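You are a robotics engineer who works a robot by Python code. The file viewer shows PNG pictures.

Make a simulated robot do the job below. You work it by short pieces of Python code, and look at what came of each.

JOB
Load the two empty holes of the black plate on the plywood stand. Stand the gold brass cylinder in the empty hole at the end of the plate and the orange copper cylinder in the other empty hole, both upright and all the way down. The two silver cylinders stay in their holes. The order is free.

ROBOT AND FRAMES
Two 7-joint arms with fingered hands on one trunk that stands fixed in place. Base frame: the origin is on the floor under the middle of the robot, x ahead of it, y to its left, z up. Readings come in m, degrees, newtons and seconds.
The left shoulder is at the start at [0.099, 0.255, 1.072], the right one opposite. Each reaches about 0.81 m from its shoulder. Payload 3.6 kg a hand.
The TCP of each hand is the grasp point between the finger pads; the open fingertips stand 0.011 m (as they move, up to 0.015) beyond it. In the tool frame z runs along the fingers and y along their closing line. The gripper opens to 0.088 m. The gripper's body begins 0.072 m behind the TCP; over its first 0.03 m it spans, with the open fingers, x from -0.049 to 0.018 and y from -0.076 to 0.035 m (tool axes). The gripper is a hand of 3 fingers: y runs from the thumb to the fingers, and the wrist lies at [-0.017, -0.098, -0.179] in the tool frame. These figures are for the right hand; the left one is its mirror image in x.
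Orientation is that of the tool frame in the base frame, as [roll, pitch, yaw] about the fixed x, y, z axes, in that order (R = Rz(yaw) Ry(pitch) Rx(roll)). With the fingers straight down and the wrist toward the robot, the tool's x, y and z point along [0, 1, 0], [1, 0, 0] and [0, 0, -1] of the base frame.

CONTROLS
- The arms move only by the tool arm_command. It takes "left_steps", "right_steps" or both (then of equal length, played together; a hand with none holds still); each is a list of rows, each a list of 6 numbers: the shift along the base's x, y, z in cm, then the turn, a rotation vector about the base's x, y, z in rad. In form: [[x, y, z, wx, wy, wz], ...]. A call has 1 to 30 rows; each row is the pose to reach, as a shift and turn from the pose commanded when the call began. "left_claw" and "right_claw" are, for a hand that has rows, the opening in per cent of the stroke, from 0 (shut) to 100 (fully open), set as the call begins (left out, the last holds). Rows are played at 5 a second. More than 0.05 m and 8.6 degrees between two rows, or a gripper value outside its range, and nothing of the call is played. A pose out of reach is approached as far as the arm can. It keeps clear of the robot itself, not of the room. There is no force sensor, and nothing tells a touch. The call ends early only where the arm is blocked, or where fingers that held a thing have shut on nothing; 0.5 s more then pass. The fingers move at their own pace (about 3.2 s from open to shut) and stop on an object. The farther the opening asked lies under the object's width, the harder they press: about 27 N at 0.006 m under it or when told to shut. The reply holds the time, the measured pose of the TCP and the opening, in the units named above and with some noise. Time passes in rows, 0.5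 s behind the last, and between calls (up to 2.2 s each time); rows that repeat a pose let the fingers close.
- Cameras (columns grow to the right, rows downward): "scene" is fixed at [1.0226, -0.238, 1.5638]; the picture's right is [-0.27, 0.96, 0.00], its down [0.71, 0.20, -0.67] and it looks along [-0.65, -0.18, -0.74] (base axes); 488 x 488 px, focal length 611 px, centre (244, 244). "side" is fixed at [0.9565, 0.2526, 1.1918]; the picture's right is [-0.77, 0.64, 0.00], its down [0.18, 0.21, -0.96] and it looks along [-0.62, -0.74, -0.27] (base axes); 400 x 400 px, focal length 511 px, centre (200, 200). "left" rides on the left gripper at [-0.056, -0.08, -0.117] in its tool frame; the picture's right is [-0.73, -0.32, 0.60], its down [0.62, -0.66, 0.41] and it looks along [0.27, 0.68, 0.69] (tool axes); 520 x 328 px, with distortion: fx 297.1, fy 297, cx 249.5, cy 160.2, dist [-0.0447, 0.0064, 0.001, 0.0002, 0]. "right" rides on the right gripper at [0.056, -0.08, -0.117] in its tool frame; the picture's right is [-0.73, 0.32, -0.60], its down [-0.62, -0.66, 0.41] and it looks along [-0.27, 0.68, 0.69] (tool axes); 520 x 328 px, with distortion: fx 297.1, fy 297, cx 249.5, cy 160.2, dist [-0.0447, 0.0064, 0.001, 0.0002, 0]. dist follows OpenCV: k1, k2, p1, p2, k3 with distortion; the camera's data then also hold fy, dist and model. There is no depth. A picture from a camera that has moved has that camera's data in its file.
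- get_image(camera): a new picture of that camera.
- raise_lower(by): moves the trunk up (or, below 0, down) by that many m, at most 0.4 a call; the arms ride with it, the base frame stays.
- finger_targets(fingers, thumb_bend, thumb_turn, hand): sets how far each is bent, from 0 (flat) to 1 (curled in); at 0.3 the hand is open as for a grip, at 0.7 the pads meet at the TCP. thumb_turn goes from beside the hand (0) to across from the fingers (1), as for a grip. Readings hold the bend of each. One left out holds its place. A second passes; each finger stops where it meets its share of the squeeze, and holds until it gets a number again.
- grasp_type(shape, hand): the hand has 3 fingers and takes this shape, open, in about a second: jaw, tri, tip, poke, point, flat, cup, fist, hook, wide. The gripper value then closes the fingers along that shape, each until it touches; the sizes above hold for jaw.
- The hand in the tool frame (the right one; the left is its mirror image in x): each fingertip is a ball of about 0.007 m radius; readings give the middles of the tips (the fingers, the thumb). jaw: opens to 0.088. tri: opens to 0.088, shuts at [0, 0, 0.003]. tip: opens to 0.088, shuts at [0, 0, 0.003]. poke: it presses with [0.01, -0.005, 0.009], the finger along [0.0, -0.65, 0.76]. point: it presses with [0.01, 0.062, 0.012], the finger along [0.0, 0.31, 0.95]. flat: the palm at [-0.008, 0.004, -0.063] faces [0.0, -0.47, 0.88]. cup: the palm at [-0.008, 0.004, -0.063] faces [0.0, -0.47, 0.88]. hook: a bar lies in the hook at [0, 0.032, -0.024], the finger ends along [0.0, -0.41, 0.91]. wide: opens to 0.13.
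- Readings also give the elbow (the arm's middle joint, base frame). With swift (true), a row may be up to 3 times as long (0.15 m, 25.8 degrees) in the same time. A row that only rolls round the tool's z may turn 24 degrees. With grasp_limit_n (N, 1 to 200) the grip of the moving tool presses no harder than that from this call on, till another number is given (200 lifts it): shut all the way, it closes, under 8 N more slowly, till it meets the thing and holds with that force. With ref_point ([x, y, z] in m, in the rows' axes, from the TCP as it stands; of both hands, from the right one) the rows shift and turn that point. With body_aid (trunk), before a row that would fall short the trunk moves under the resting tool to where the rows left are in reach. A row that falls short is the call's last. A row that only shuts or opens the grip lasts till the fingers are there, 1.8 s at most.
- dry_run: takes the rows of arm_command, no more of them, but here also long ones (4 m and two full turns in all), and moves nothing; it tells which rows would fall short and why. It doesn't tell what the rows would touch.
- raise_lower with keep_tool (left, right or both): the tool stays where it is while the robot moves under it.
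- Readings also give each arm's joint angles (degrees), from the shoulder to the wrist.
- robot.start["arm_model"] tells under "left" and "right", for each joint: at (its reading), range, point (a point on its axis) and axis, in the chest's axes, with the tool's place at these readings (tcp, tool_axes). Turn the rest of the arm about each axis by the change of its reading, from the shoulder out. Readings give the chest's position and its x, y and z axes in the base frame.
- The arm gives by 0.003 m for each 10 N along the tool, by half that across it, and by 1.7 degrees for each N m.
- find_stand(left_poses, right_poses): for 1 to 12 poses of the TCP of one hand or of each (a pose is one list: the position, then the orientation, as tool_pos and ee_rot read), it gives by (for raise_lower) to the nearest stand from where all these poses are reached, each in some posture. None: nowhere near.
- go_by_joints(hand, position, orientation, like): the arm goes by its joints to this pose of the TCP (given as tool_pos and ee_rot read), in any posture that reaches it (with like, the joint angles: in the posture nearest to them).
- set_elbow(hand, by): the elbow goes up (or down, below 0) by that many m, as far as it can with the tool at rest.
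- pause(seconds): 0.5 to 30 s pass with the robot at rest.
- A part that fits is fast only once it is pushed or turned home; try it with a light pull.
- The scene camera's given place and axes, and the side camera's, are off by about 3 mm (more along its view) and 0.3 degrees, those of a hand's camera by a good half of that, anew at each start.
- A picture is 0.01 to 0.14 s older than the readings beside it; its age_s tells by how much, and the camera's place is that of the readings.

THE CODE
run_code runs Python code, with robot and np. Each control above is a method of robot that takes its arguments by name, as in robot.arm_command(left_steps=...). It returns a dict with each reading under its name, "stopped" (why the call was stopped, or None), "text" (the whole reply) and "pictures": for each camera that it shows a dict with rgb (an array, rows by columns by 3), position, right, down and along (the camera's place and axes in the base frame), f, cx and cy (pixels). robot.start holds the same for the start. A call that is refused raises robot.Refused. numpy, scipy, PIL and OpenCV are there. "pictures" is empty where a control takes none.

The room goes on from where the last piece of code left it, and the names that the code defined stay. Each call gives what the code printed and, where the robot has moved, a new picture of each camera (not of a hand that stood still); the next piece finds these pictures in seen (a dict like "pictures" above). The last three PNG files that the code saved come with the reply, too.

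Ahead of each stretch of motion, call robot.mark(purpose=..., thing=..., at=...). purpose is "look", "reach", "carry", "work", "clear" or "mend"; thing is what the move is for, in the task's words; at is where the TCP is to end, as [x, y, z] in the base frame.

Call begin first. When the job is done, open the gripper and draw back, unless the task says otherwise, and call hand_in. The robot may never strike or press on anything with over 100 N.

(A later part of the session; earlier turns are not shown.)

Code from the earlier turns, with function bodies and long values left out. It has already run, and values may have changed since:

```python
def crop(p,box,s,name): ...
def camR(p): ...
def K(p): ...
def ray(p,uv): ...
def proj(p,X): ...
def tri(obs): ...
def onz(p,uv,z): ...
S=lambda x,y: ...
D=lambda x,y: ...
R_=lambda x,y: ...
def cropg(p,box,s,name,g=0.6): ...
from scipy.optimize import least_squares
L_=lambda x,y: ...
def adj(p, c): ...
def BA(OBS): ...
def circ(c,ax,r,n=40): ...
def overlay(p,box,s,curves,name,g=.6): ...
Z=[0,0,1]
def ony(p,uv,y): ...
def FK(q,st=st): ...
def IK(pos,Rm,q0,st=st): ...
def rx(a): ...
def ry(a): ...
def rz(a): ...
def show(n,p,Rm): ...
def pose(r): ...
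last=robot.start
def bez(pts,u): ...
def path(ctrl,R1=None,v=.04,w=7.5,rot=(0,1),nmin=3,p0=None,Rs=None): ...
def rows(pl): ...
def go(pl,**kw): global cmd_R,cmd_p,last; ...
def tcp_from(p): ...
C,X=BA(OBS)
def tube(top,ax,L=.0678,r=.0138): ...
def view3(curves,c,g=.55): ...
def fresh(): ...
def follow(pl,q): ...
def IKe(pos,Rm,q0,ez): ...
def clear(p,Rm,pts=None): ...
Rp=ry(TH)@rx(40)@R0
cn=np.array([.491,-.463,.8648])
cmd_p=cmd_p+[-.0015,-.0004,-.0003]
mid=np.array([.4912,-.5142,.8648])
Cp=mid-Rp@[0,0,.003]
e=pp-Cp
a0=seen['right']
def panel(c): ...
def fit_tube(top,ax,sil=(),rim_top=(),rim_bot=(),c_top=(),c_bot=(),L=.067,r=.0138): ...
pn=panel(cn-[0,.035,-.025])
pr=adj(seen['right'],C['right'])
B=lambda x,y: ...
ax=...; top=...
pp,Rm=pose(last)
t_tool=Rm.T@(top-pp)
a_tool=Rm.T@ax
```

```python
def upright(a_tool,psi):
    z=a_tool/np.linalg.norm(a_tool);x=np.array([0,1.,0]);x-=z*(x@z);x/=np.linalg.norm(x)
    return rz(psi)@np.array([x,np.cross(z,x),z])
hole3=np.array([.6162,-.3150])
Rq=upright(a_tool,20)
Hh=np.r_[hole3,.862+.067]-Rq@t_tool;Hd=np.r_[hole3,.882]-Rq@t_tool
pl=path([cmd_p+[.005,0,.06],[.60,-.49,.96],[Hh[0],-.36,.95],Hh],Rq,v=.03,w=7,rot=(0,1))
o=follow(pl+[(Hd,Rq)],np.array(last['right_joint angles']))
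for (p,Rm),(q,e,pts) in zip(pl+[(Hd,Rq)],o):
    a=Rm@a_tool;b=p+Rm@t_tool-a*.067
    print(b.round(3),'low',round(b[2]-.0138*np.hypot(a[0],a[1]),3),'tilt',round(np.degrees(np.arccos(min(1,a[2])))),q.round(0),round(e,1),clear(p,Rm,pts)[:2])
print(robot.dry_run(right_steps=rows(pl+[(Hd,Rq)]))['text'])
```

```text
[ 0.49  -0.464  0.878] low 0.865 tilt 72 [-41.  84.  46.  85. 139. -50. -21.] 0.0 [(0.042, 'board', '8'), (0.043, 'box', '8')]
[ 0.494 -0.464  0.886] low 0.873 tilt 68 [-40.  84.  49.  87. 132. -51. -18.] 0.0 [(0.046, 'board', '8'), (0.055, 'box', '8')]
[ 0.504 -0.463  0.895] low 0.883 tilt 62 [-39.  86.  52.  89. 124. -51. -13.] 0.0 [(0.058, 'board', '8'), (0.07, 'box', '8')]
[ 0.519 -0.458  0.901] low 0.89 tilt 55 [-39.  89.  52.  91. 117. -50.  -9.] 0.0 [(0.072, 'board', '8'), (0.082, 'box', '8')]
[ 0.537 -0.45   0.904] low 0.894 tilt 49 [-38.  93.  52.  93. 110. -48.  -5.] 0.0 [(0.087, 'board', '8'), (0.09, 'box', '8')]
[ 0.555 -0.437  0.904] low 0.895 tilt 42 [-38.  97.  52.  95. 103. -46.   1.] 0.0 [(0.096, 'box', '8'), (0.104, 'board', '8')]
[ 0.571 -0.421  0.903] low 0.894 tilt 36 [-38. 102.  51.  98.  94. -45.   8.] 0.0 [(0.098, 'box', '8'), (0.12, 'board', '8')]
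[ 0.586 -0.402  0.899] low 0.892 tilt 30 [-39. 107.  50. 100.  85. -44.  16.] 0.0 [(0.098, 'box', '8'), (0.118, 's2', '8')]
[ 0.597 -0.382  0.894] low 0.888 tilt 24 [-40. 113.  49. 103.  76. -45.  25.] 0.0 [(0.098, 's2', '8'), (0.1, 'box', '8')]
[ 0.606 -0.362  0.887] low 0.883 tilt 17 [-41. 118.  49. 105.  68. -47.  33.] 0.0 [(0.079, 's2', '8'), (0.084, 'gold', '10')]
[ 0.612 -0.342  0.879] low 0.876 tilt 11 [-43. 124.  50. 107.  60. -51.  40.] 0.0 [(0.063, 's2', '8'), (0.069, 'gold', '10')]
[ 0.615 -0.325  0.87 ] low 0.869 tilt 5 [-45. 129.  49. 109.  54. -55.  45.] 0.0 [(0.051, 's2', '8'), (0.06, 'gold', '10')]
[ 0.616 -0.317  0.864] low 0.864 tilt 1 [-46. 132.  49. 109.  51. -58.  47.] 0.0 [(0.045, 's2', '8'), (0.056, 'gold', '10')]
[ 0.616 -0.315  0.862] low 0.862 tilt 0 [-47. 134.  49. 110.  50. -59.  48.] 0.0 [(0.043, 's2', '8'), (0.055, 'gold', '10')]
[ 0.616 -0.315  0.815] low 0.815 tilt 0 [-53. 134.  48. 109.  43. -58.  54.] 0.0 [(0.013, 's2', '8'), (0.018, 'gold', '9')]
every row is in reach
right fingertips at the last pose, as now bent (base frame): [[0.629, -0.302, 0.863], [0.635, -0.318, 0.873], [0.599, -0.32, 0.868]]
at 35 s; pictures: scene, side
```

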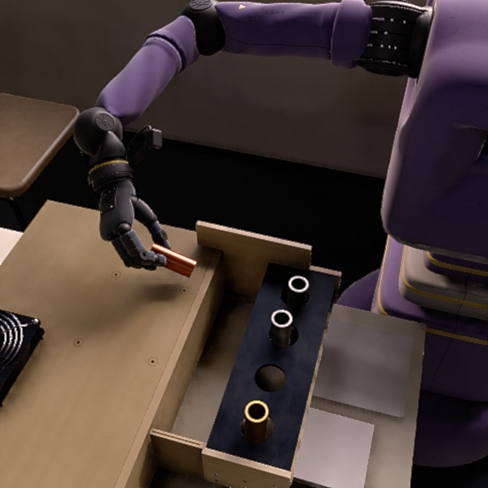

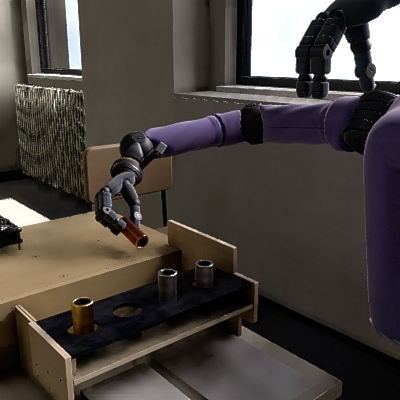

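```python
a0=seen['right']
robot.mark(purpose='carry',thing='orange copper cylinder',at=[float(a) for a in Hd])
go(pl)
fresh();pp,Rm=pose(last);top=pp+Rm@t_tool;ax=Rm@a_tool;cc=top-[0,0,.042]
view3(tube(top,ax,L=.067)+[circ(X['hole3'],Z,.021)],cc)
cropg(np.hstack([a['rgb'][140:280,120:290] for a in(a0,seen['right'])]),(0,0,340,140),5,'b.png')
```

```text
stopped None t 38.5 pos [ 0.6192 -0.3128  0.9183] err mm [2.1 0.  0.7] rot err [ 0.21  0.05 -0.  ]
  right_width 0.015
  right_bend [0.64, 0.6, 1.0]
  right_fingertips [[0.0097, 0.0143, 0.0045], [-0.0098, 0.0144, 0.0039], [0.0005, -0.0207, 0.0021]]
  right_joint angles [-46.7, 133.3, 49.5, 110.2, 50.3, -59.7, 47.7]
  right_elbow [0.3046, -0.4652, 1.1777]
  chest position [0.0834, -0.0004, 1.0747]
at 38 s; pictures: scene, right, side, a.png, b.png
```

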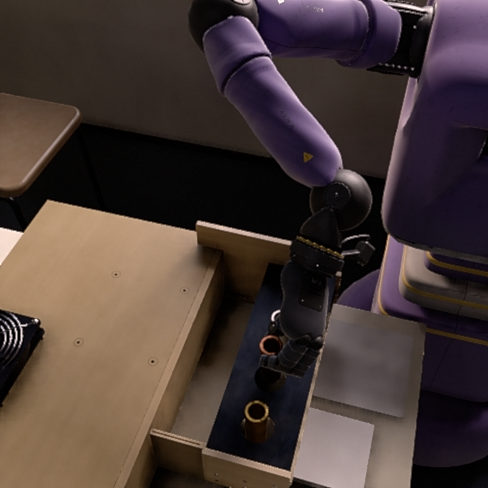

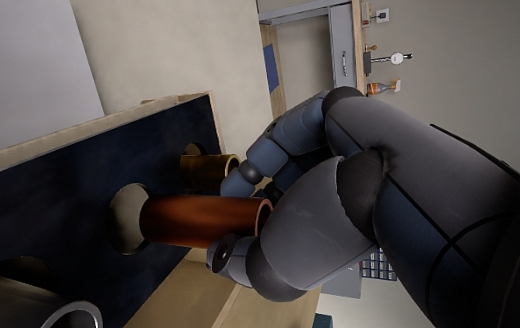

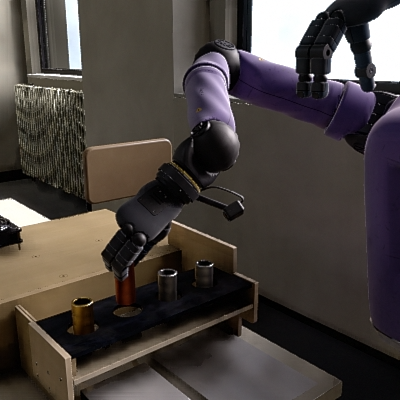

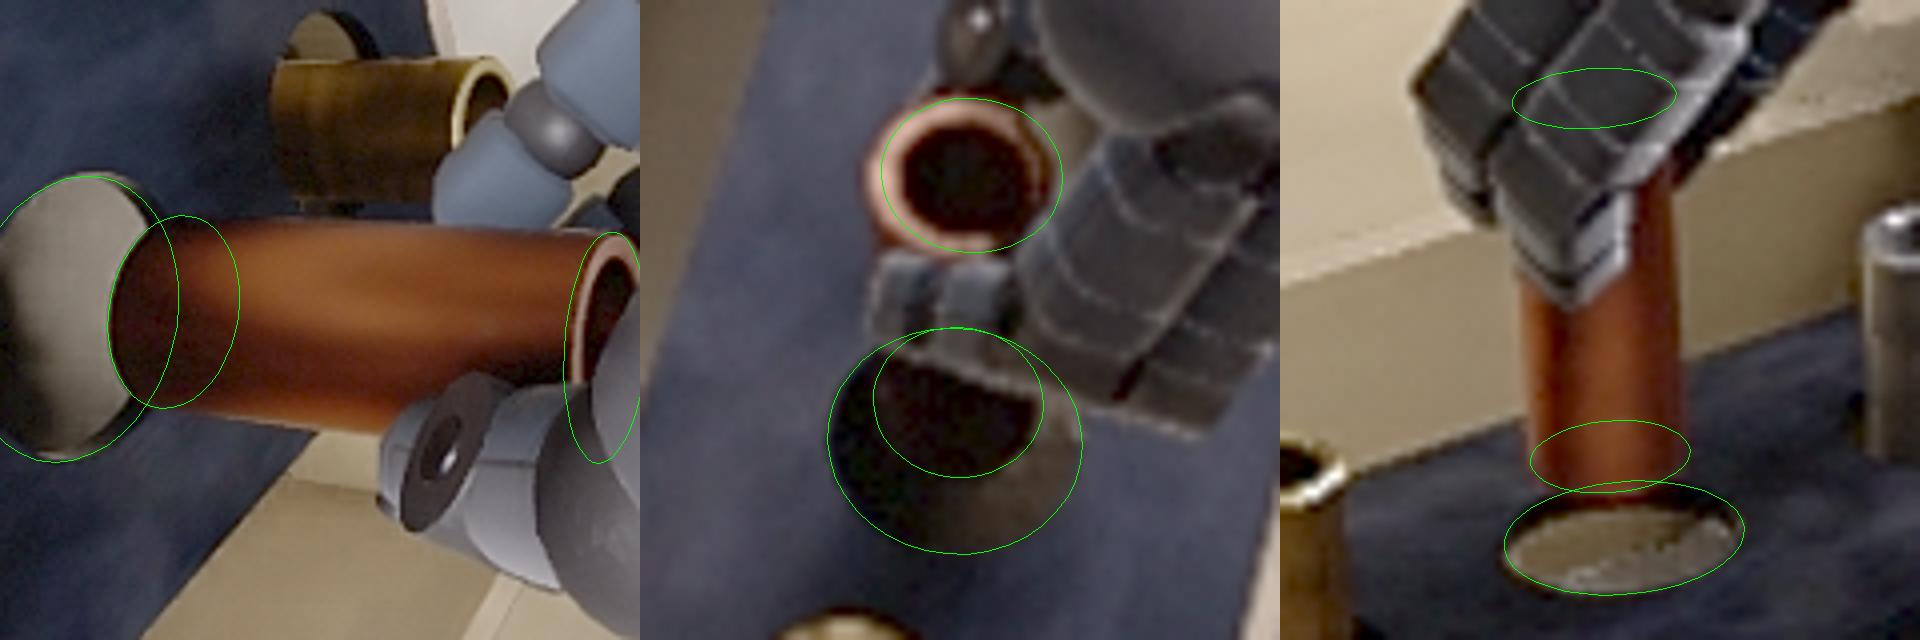

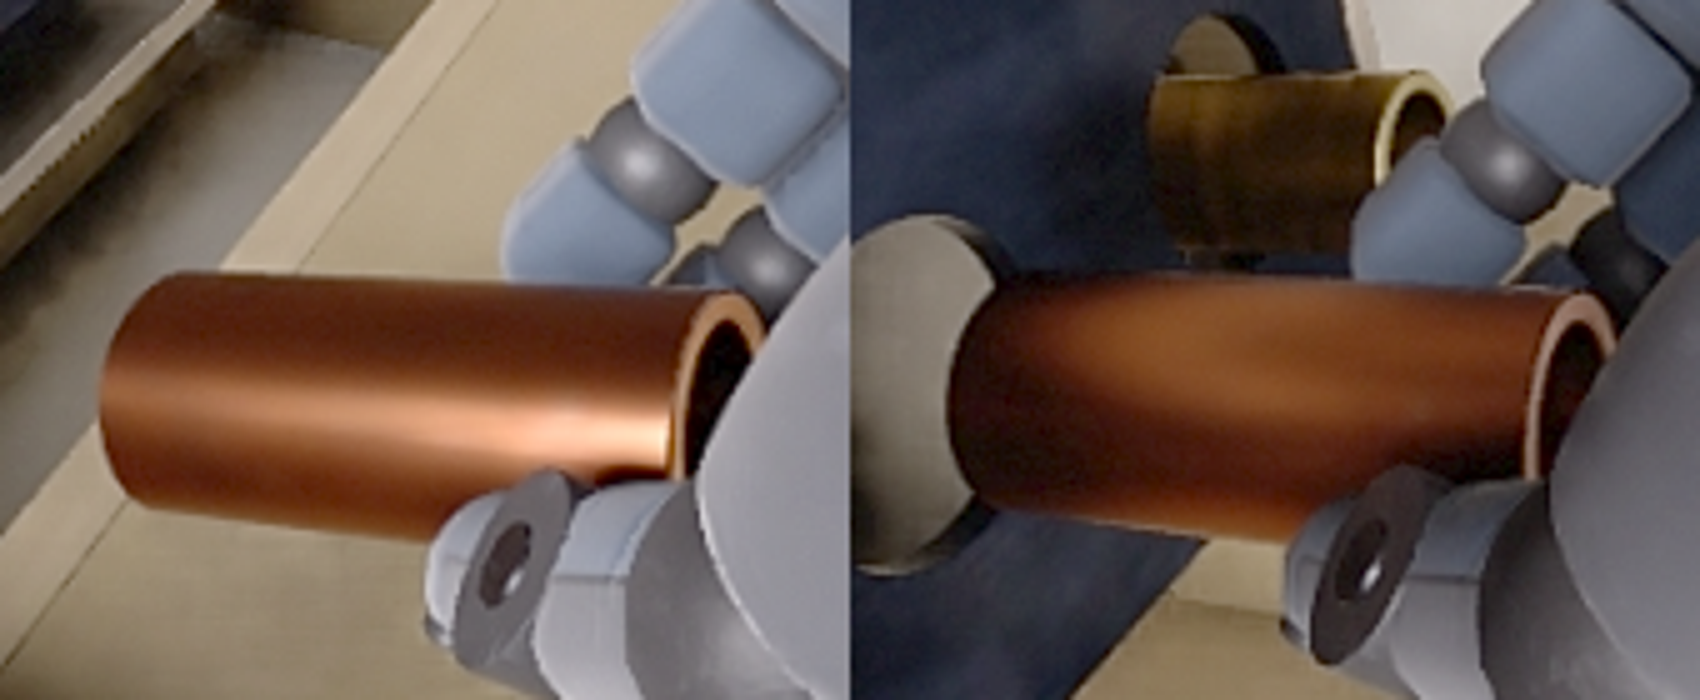

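```python
a0=seen['right']
tg=cmd_p+[-.001,.001,-.049]
robot.mark(purpose='carry',thing='orange copper cylinder',at=[float(a) for a in tg])
go(path([tg],Rq,v=.018))
fresh();pp,Rm=pose(last);top=pp+Rm@t_tool;ax=Rm@a_tool;cc=top-[0,0,.022];print(top)
view3(tube(top,ax,L=.067)+[circ(X['hole3'],Z,.021)],cc)
cropg(np.hstack([a['rgb'][140:280,120:290] for a in(a0,seen['right'])]),(0,0,340,140),5,'b.png')
```

```text
stopped None t 40.0 pos [ 0.6171 -0.31    0.8702] err mm [1.  1.8 1.6] rot err [0.28 0.17 0.14]
  right_width 0.015
  right_bend [0.64, 0.6, 1.0]
  right_fingertips [[0.0097, 0.0143, 0.0045], [-0.0098, 0.0144, 0.0039], [0.0005, -0.0207, 0.0021]]
  right_joint angles [-52.6, 134.4, 47.9, 110.1, 42.7, -58.5, 54.5]
  right_elbow [0.3186, -0.4625, 1.1578]
  chest position [0.0832, -0.0003, 1.0748]
[ 0.6163 -0.3122  0.8816]
at 40 s; pictures: scene, right, side, a.png, b.png
```

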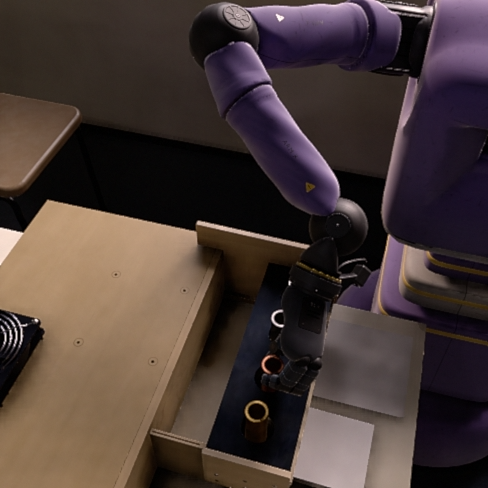

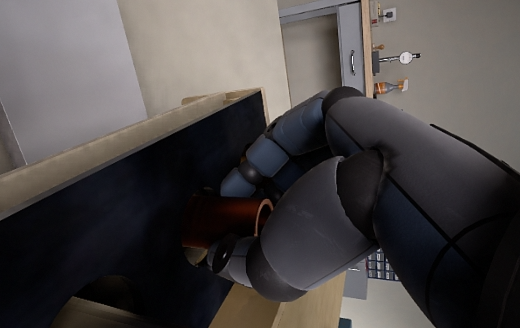

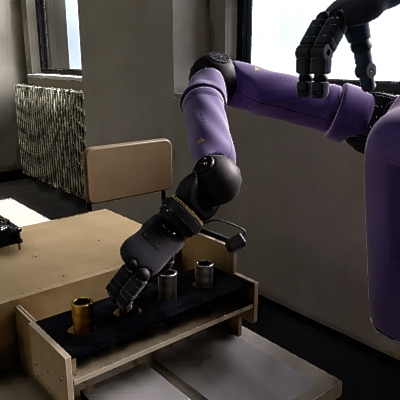

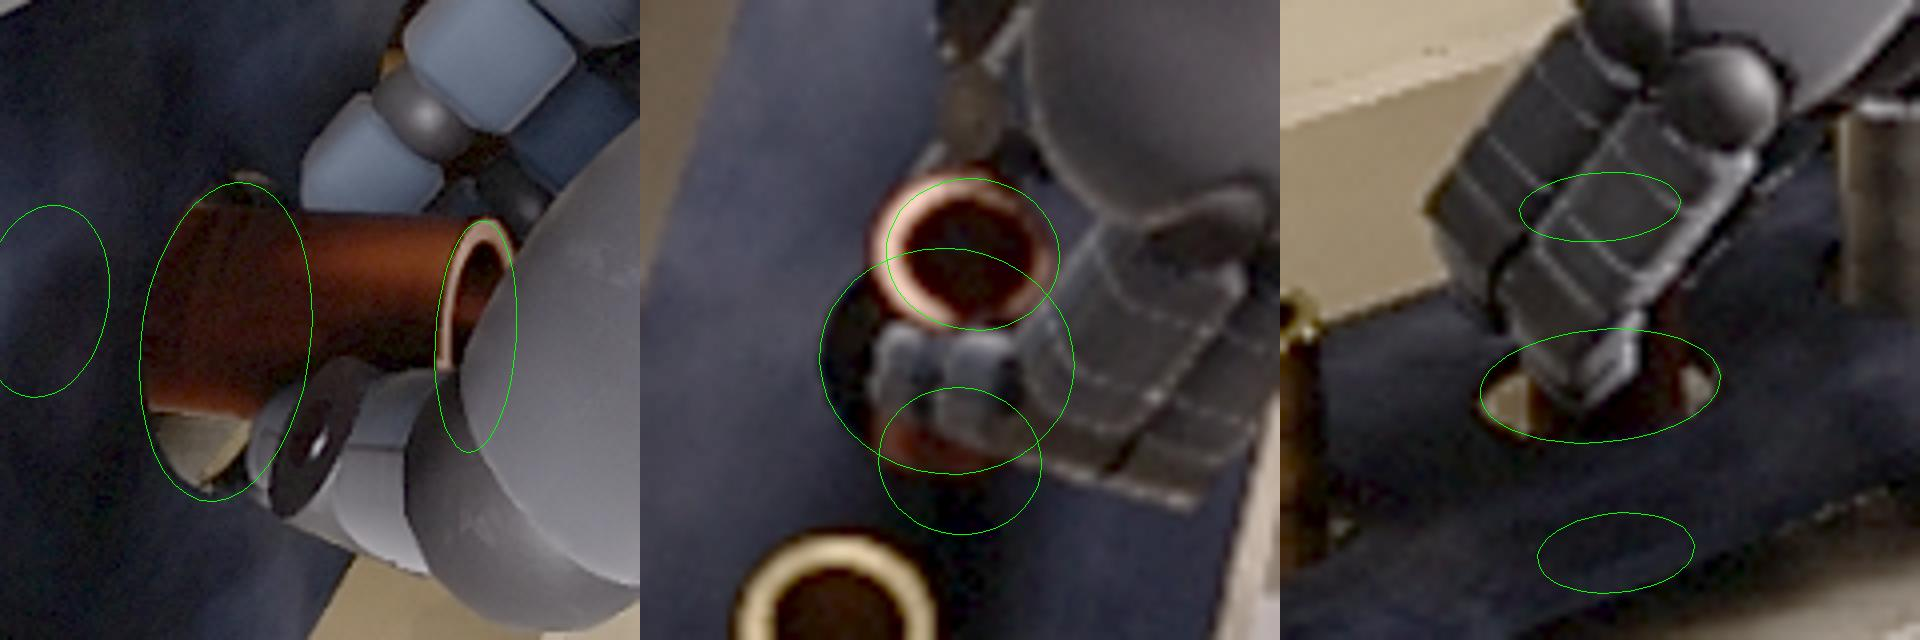

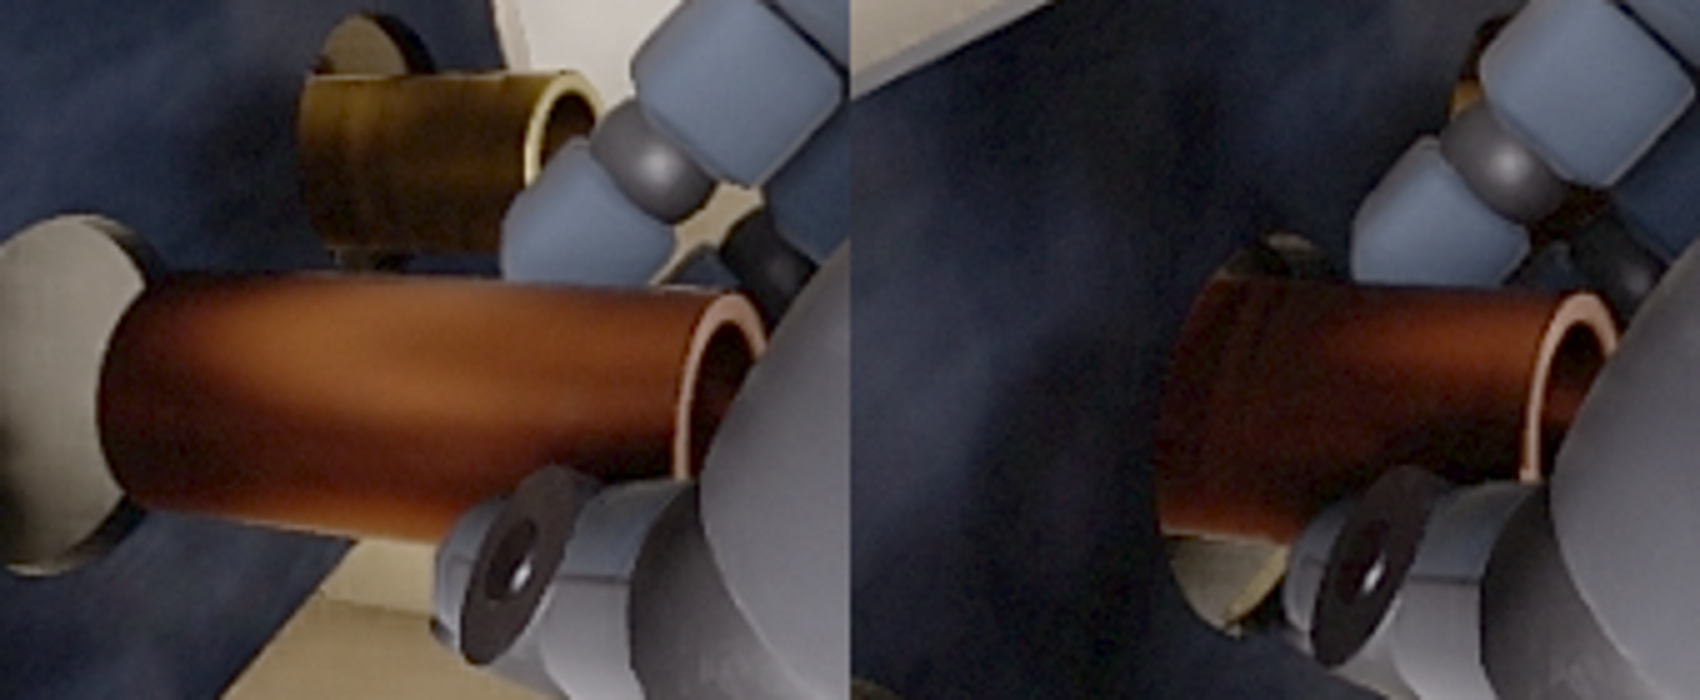

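```python
end=cmd_p+[-.02,-.04,.12]
robot.mark(purpose='clear',thing='orange copper cylinder',at=[float(a) for a in end])
go([(cmd_p,Rq)]*2,right_claw=53)
if last['right_width']>.04:
    go(path([cmd_p+[0,0,.05],cmd_p+[0,0,.09],end],Rq,v=.033))
```

```text
stopped None t 41.4 pos [ 0.616  -0.311   0.8698] err mm [-0.1  0.8  1.2] rot err [0.25 0.25 0.19]
  right_width 0.0472
  right_bend [0.49, 0.5, 1.0]
  right_fingertips [[0.0105, 0.0309, 0.0023], [-0.01, 0.0322, 0.003], [0.0001, -0.0321, 0.0015]]
  right_joint angles [-52.6, 134.3, 47.9, 110.1, 42.7, -58.5, 54.4]
  right_elbow [0.3169, -0.4634, 1.156]
  chest position [0.0833, -0.0005, 1.0747]
stopped None t 43.3 pos [ 0.5963 -0.3521  0.9893] err mm [ 0.2 -0.3  0.7] rot err [0.3  0.09 0.2 ]
  right_width 0.0474
  right_bend [0.49, 0.5, 1.0]
  right_fingertips [[0.0105, 0.0309, 0.0023], [-0.01, 0.0322, 0.003], [0.0001, -0.0321, 0.0015]]
  right_joint angles [-34.8, 124.5, 49.8, 113.3, 60.7, -62.0, 34.0]
  right_elbow [0.2541, -0.4996, 1.1916]
  chest position [0.0832, -0.0007, 1.0745]
at 43 s; pictures: scene, right, side
```

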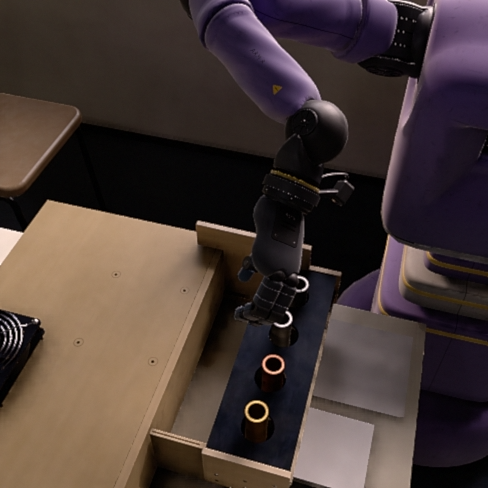

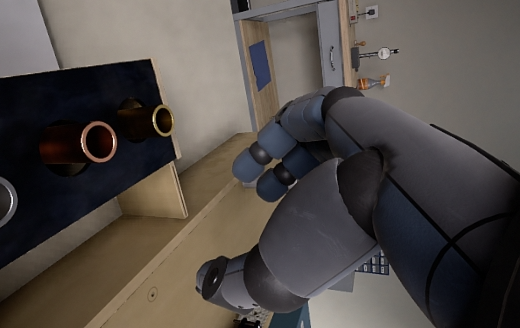

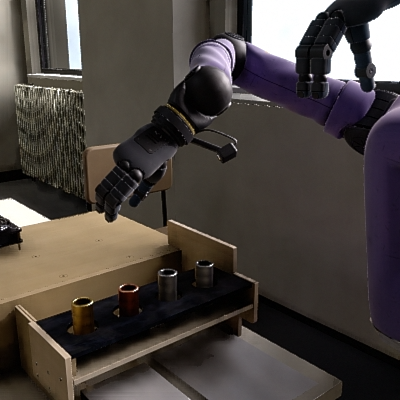

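```python
cvs=[]
for t,r in(([.6857,-.3146,.882],.0138),([.616,-.3135,.882],.014),(X['sil1'],.015),(X['sil2'],.015)):
    cvs+=tube(t,Z,L=.036,r=r)
overlay(adj(seen['scene'],C['scene']),(210,260,340,460),6,cvs,'a.png')
overlay(adj(seen['side'],C['side']),(50,245,230,350),8,cvs,'b.png')
```

```text
at 43 s; pictures: a.png, b.png
```

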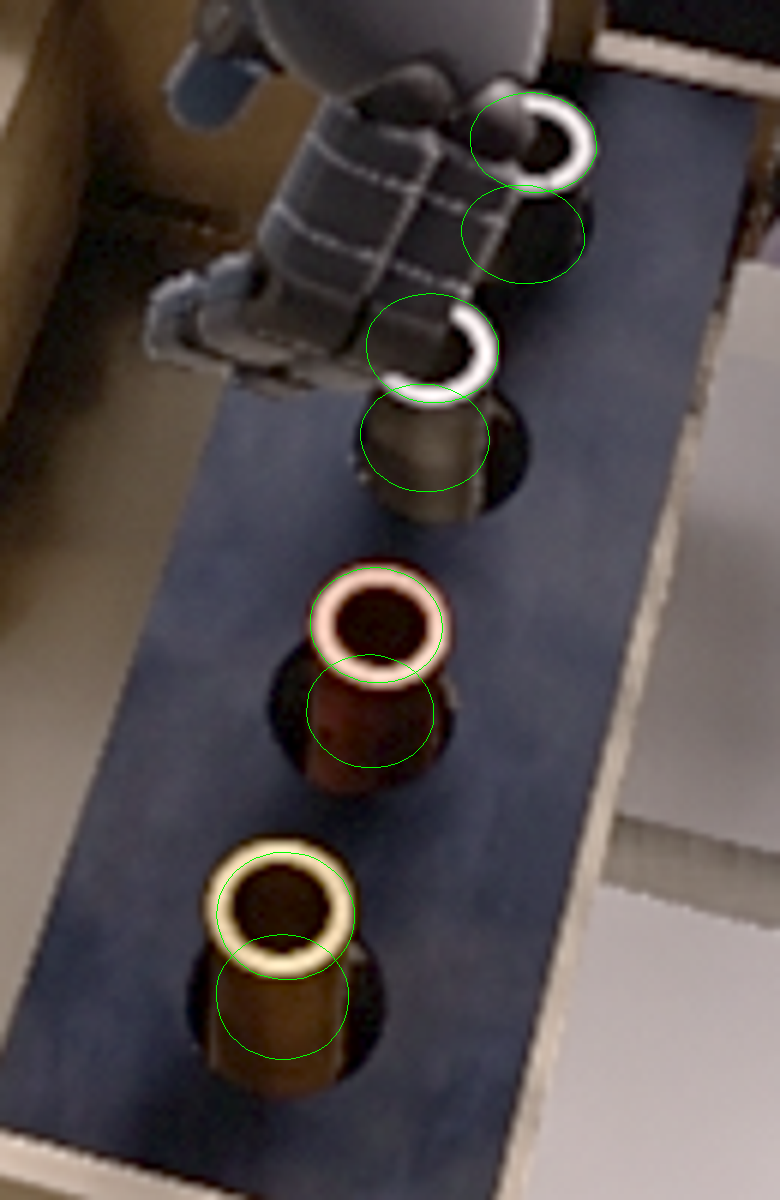

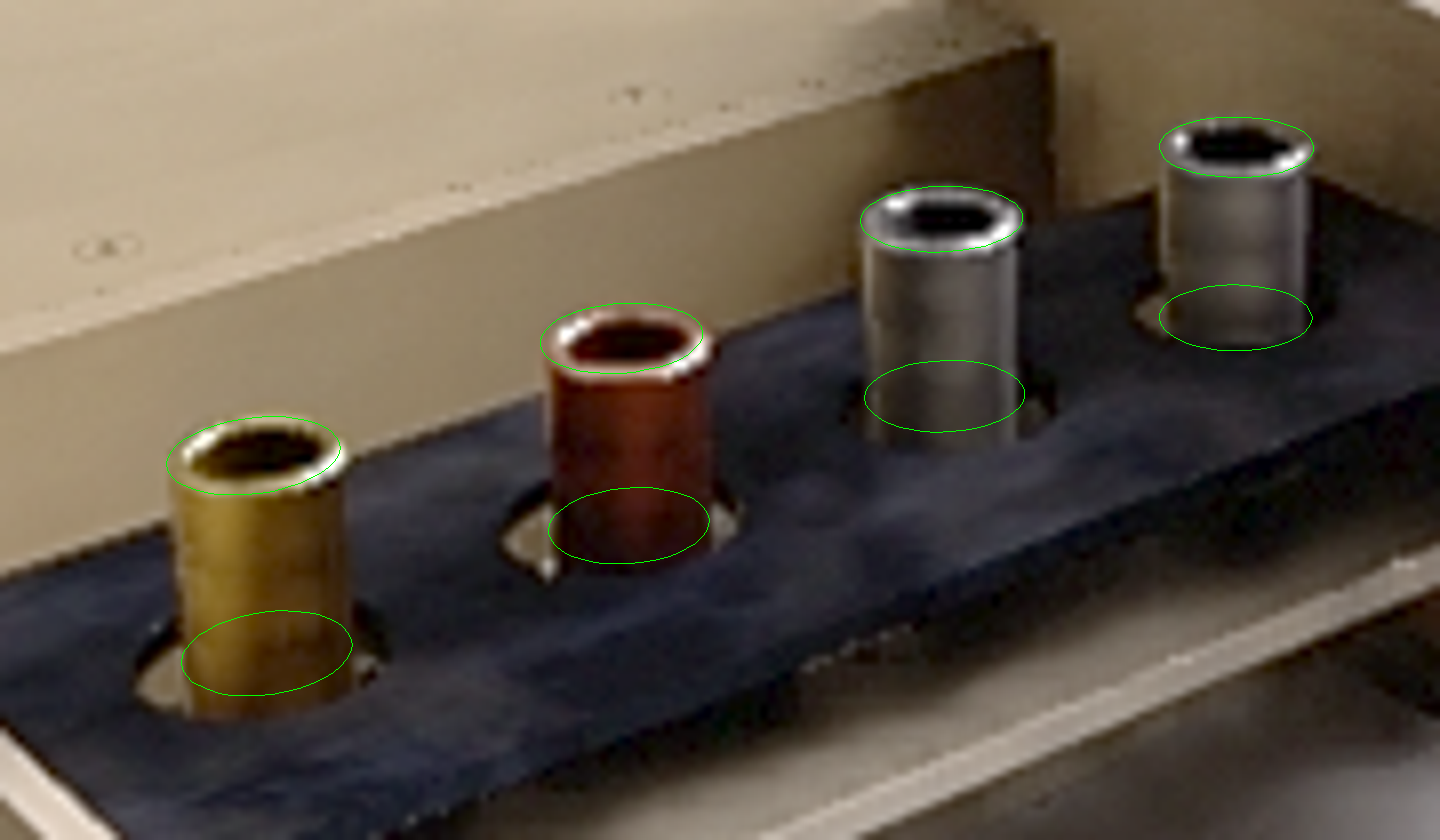

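Request:
hand_in()

```text
Handed in.
```

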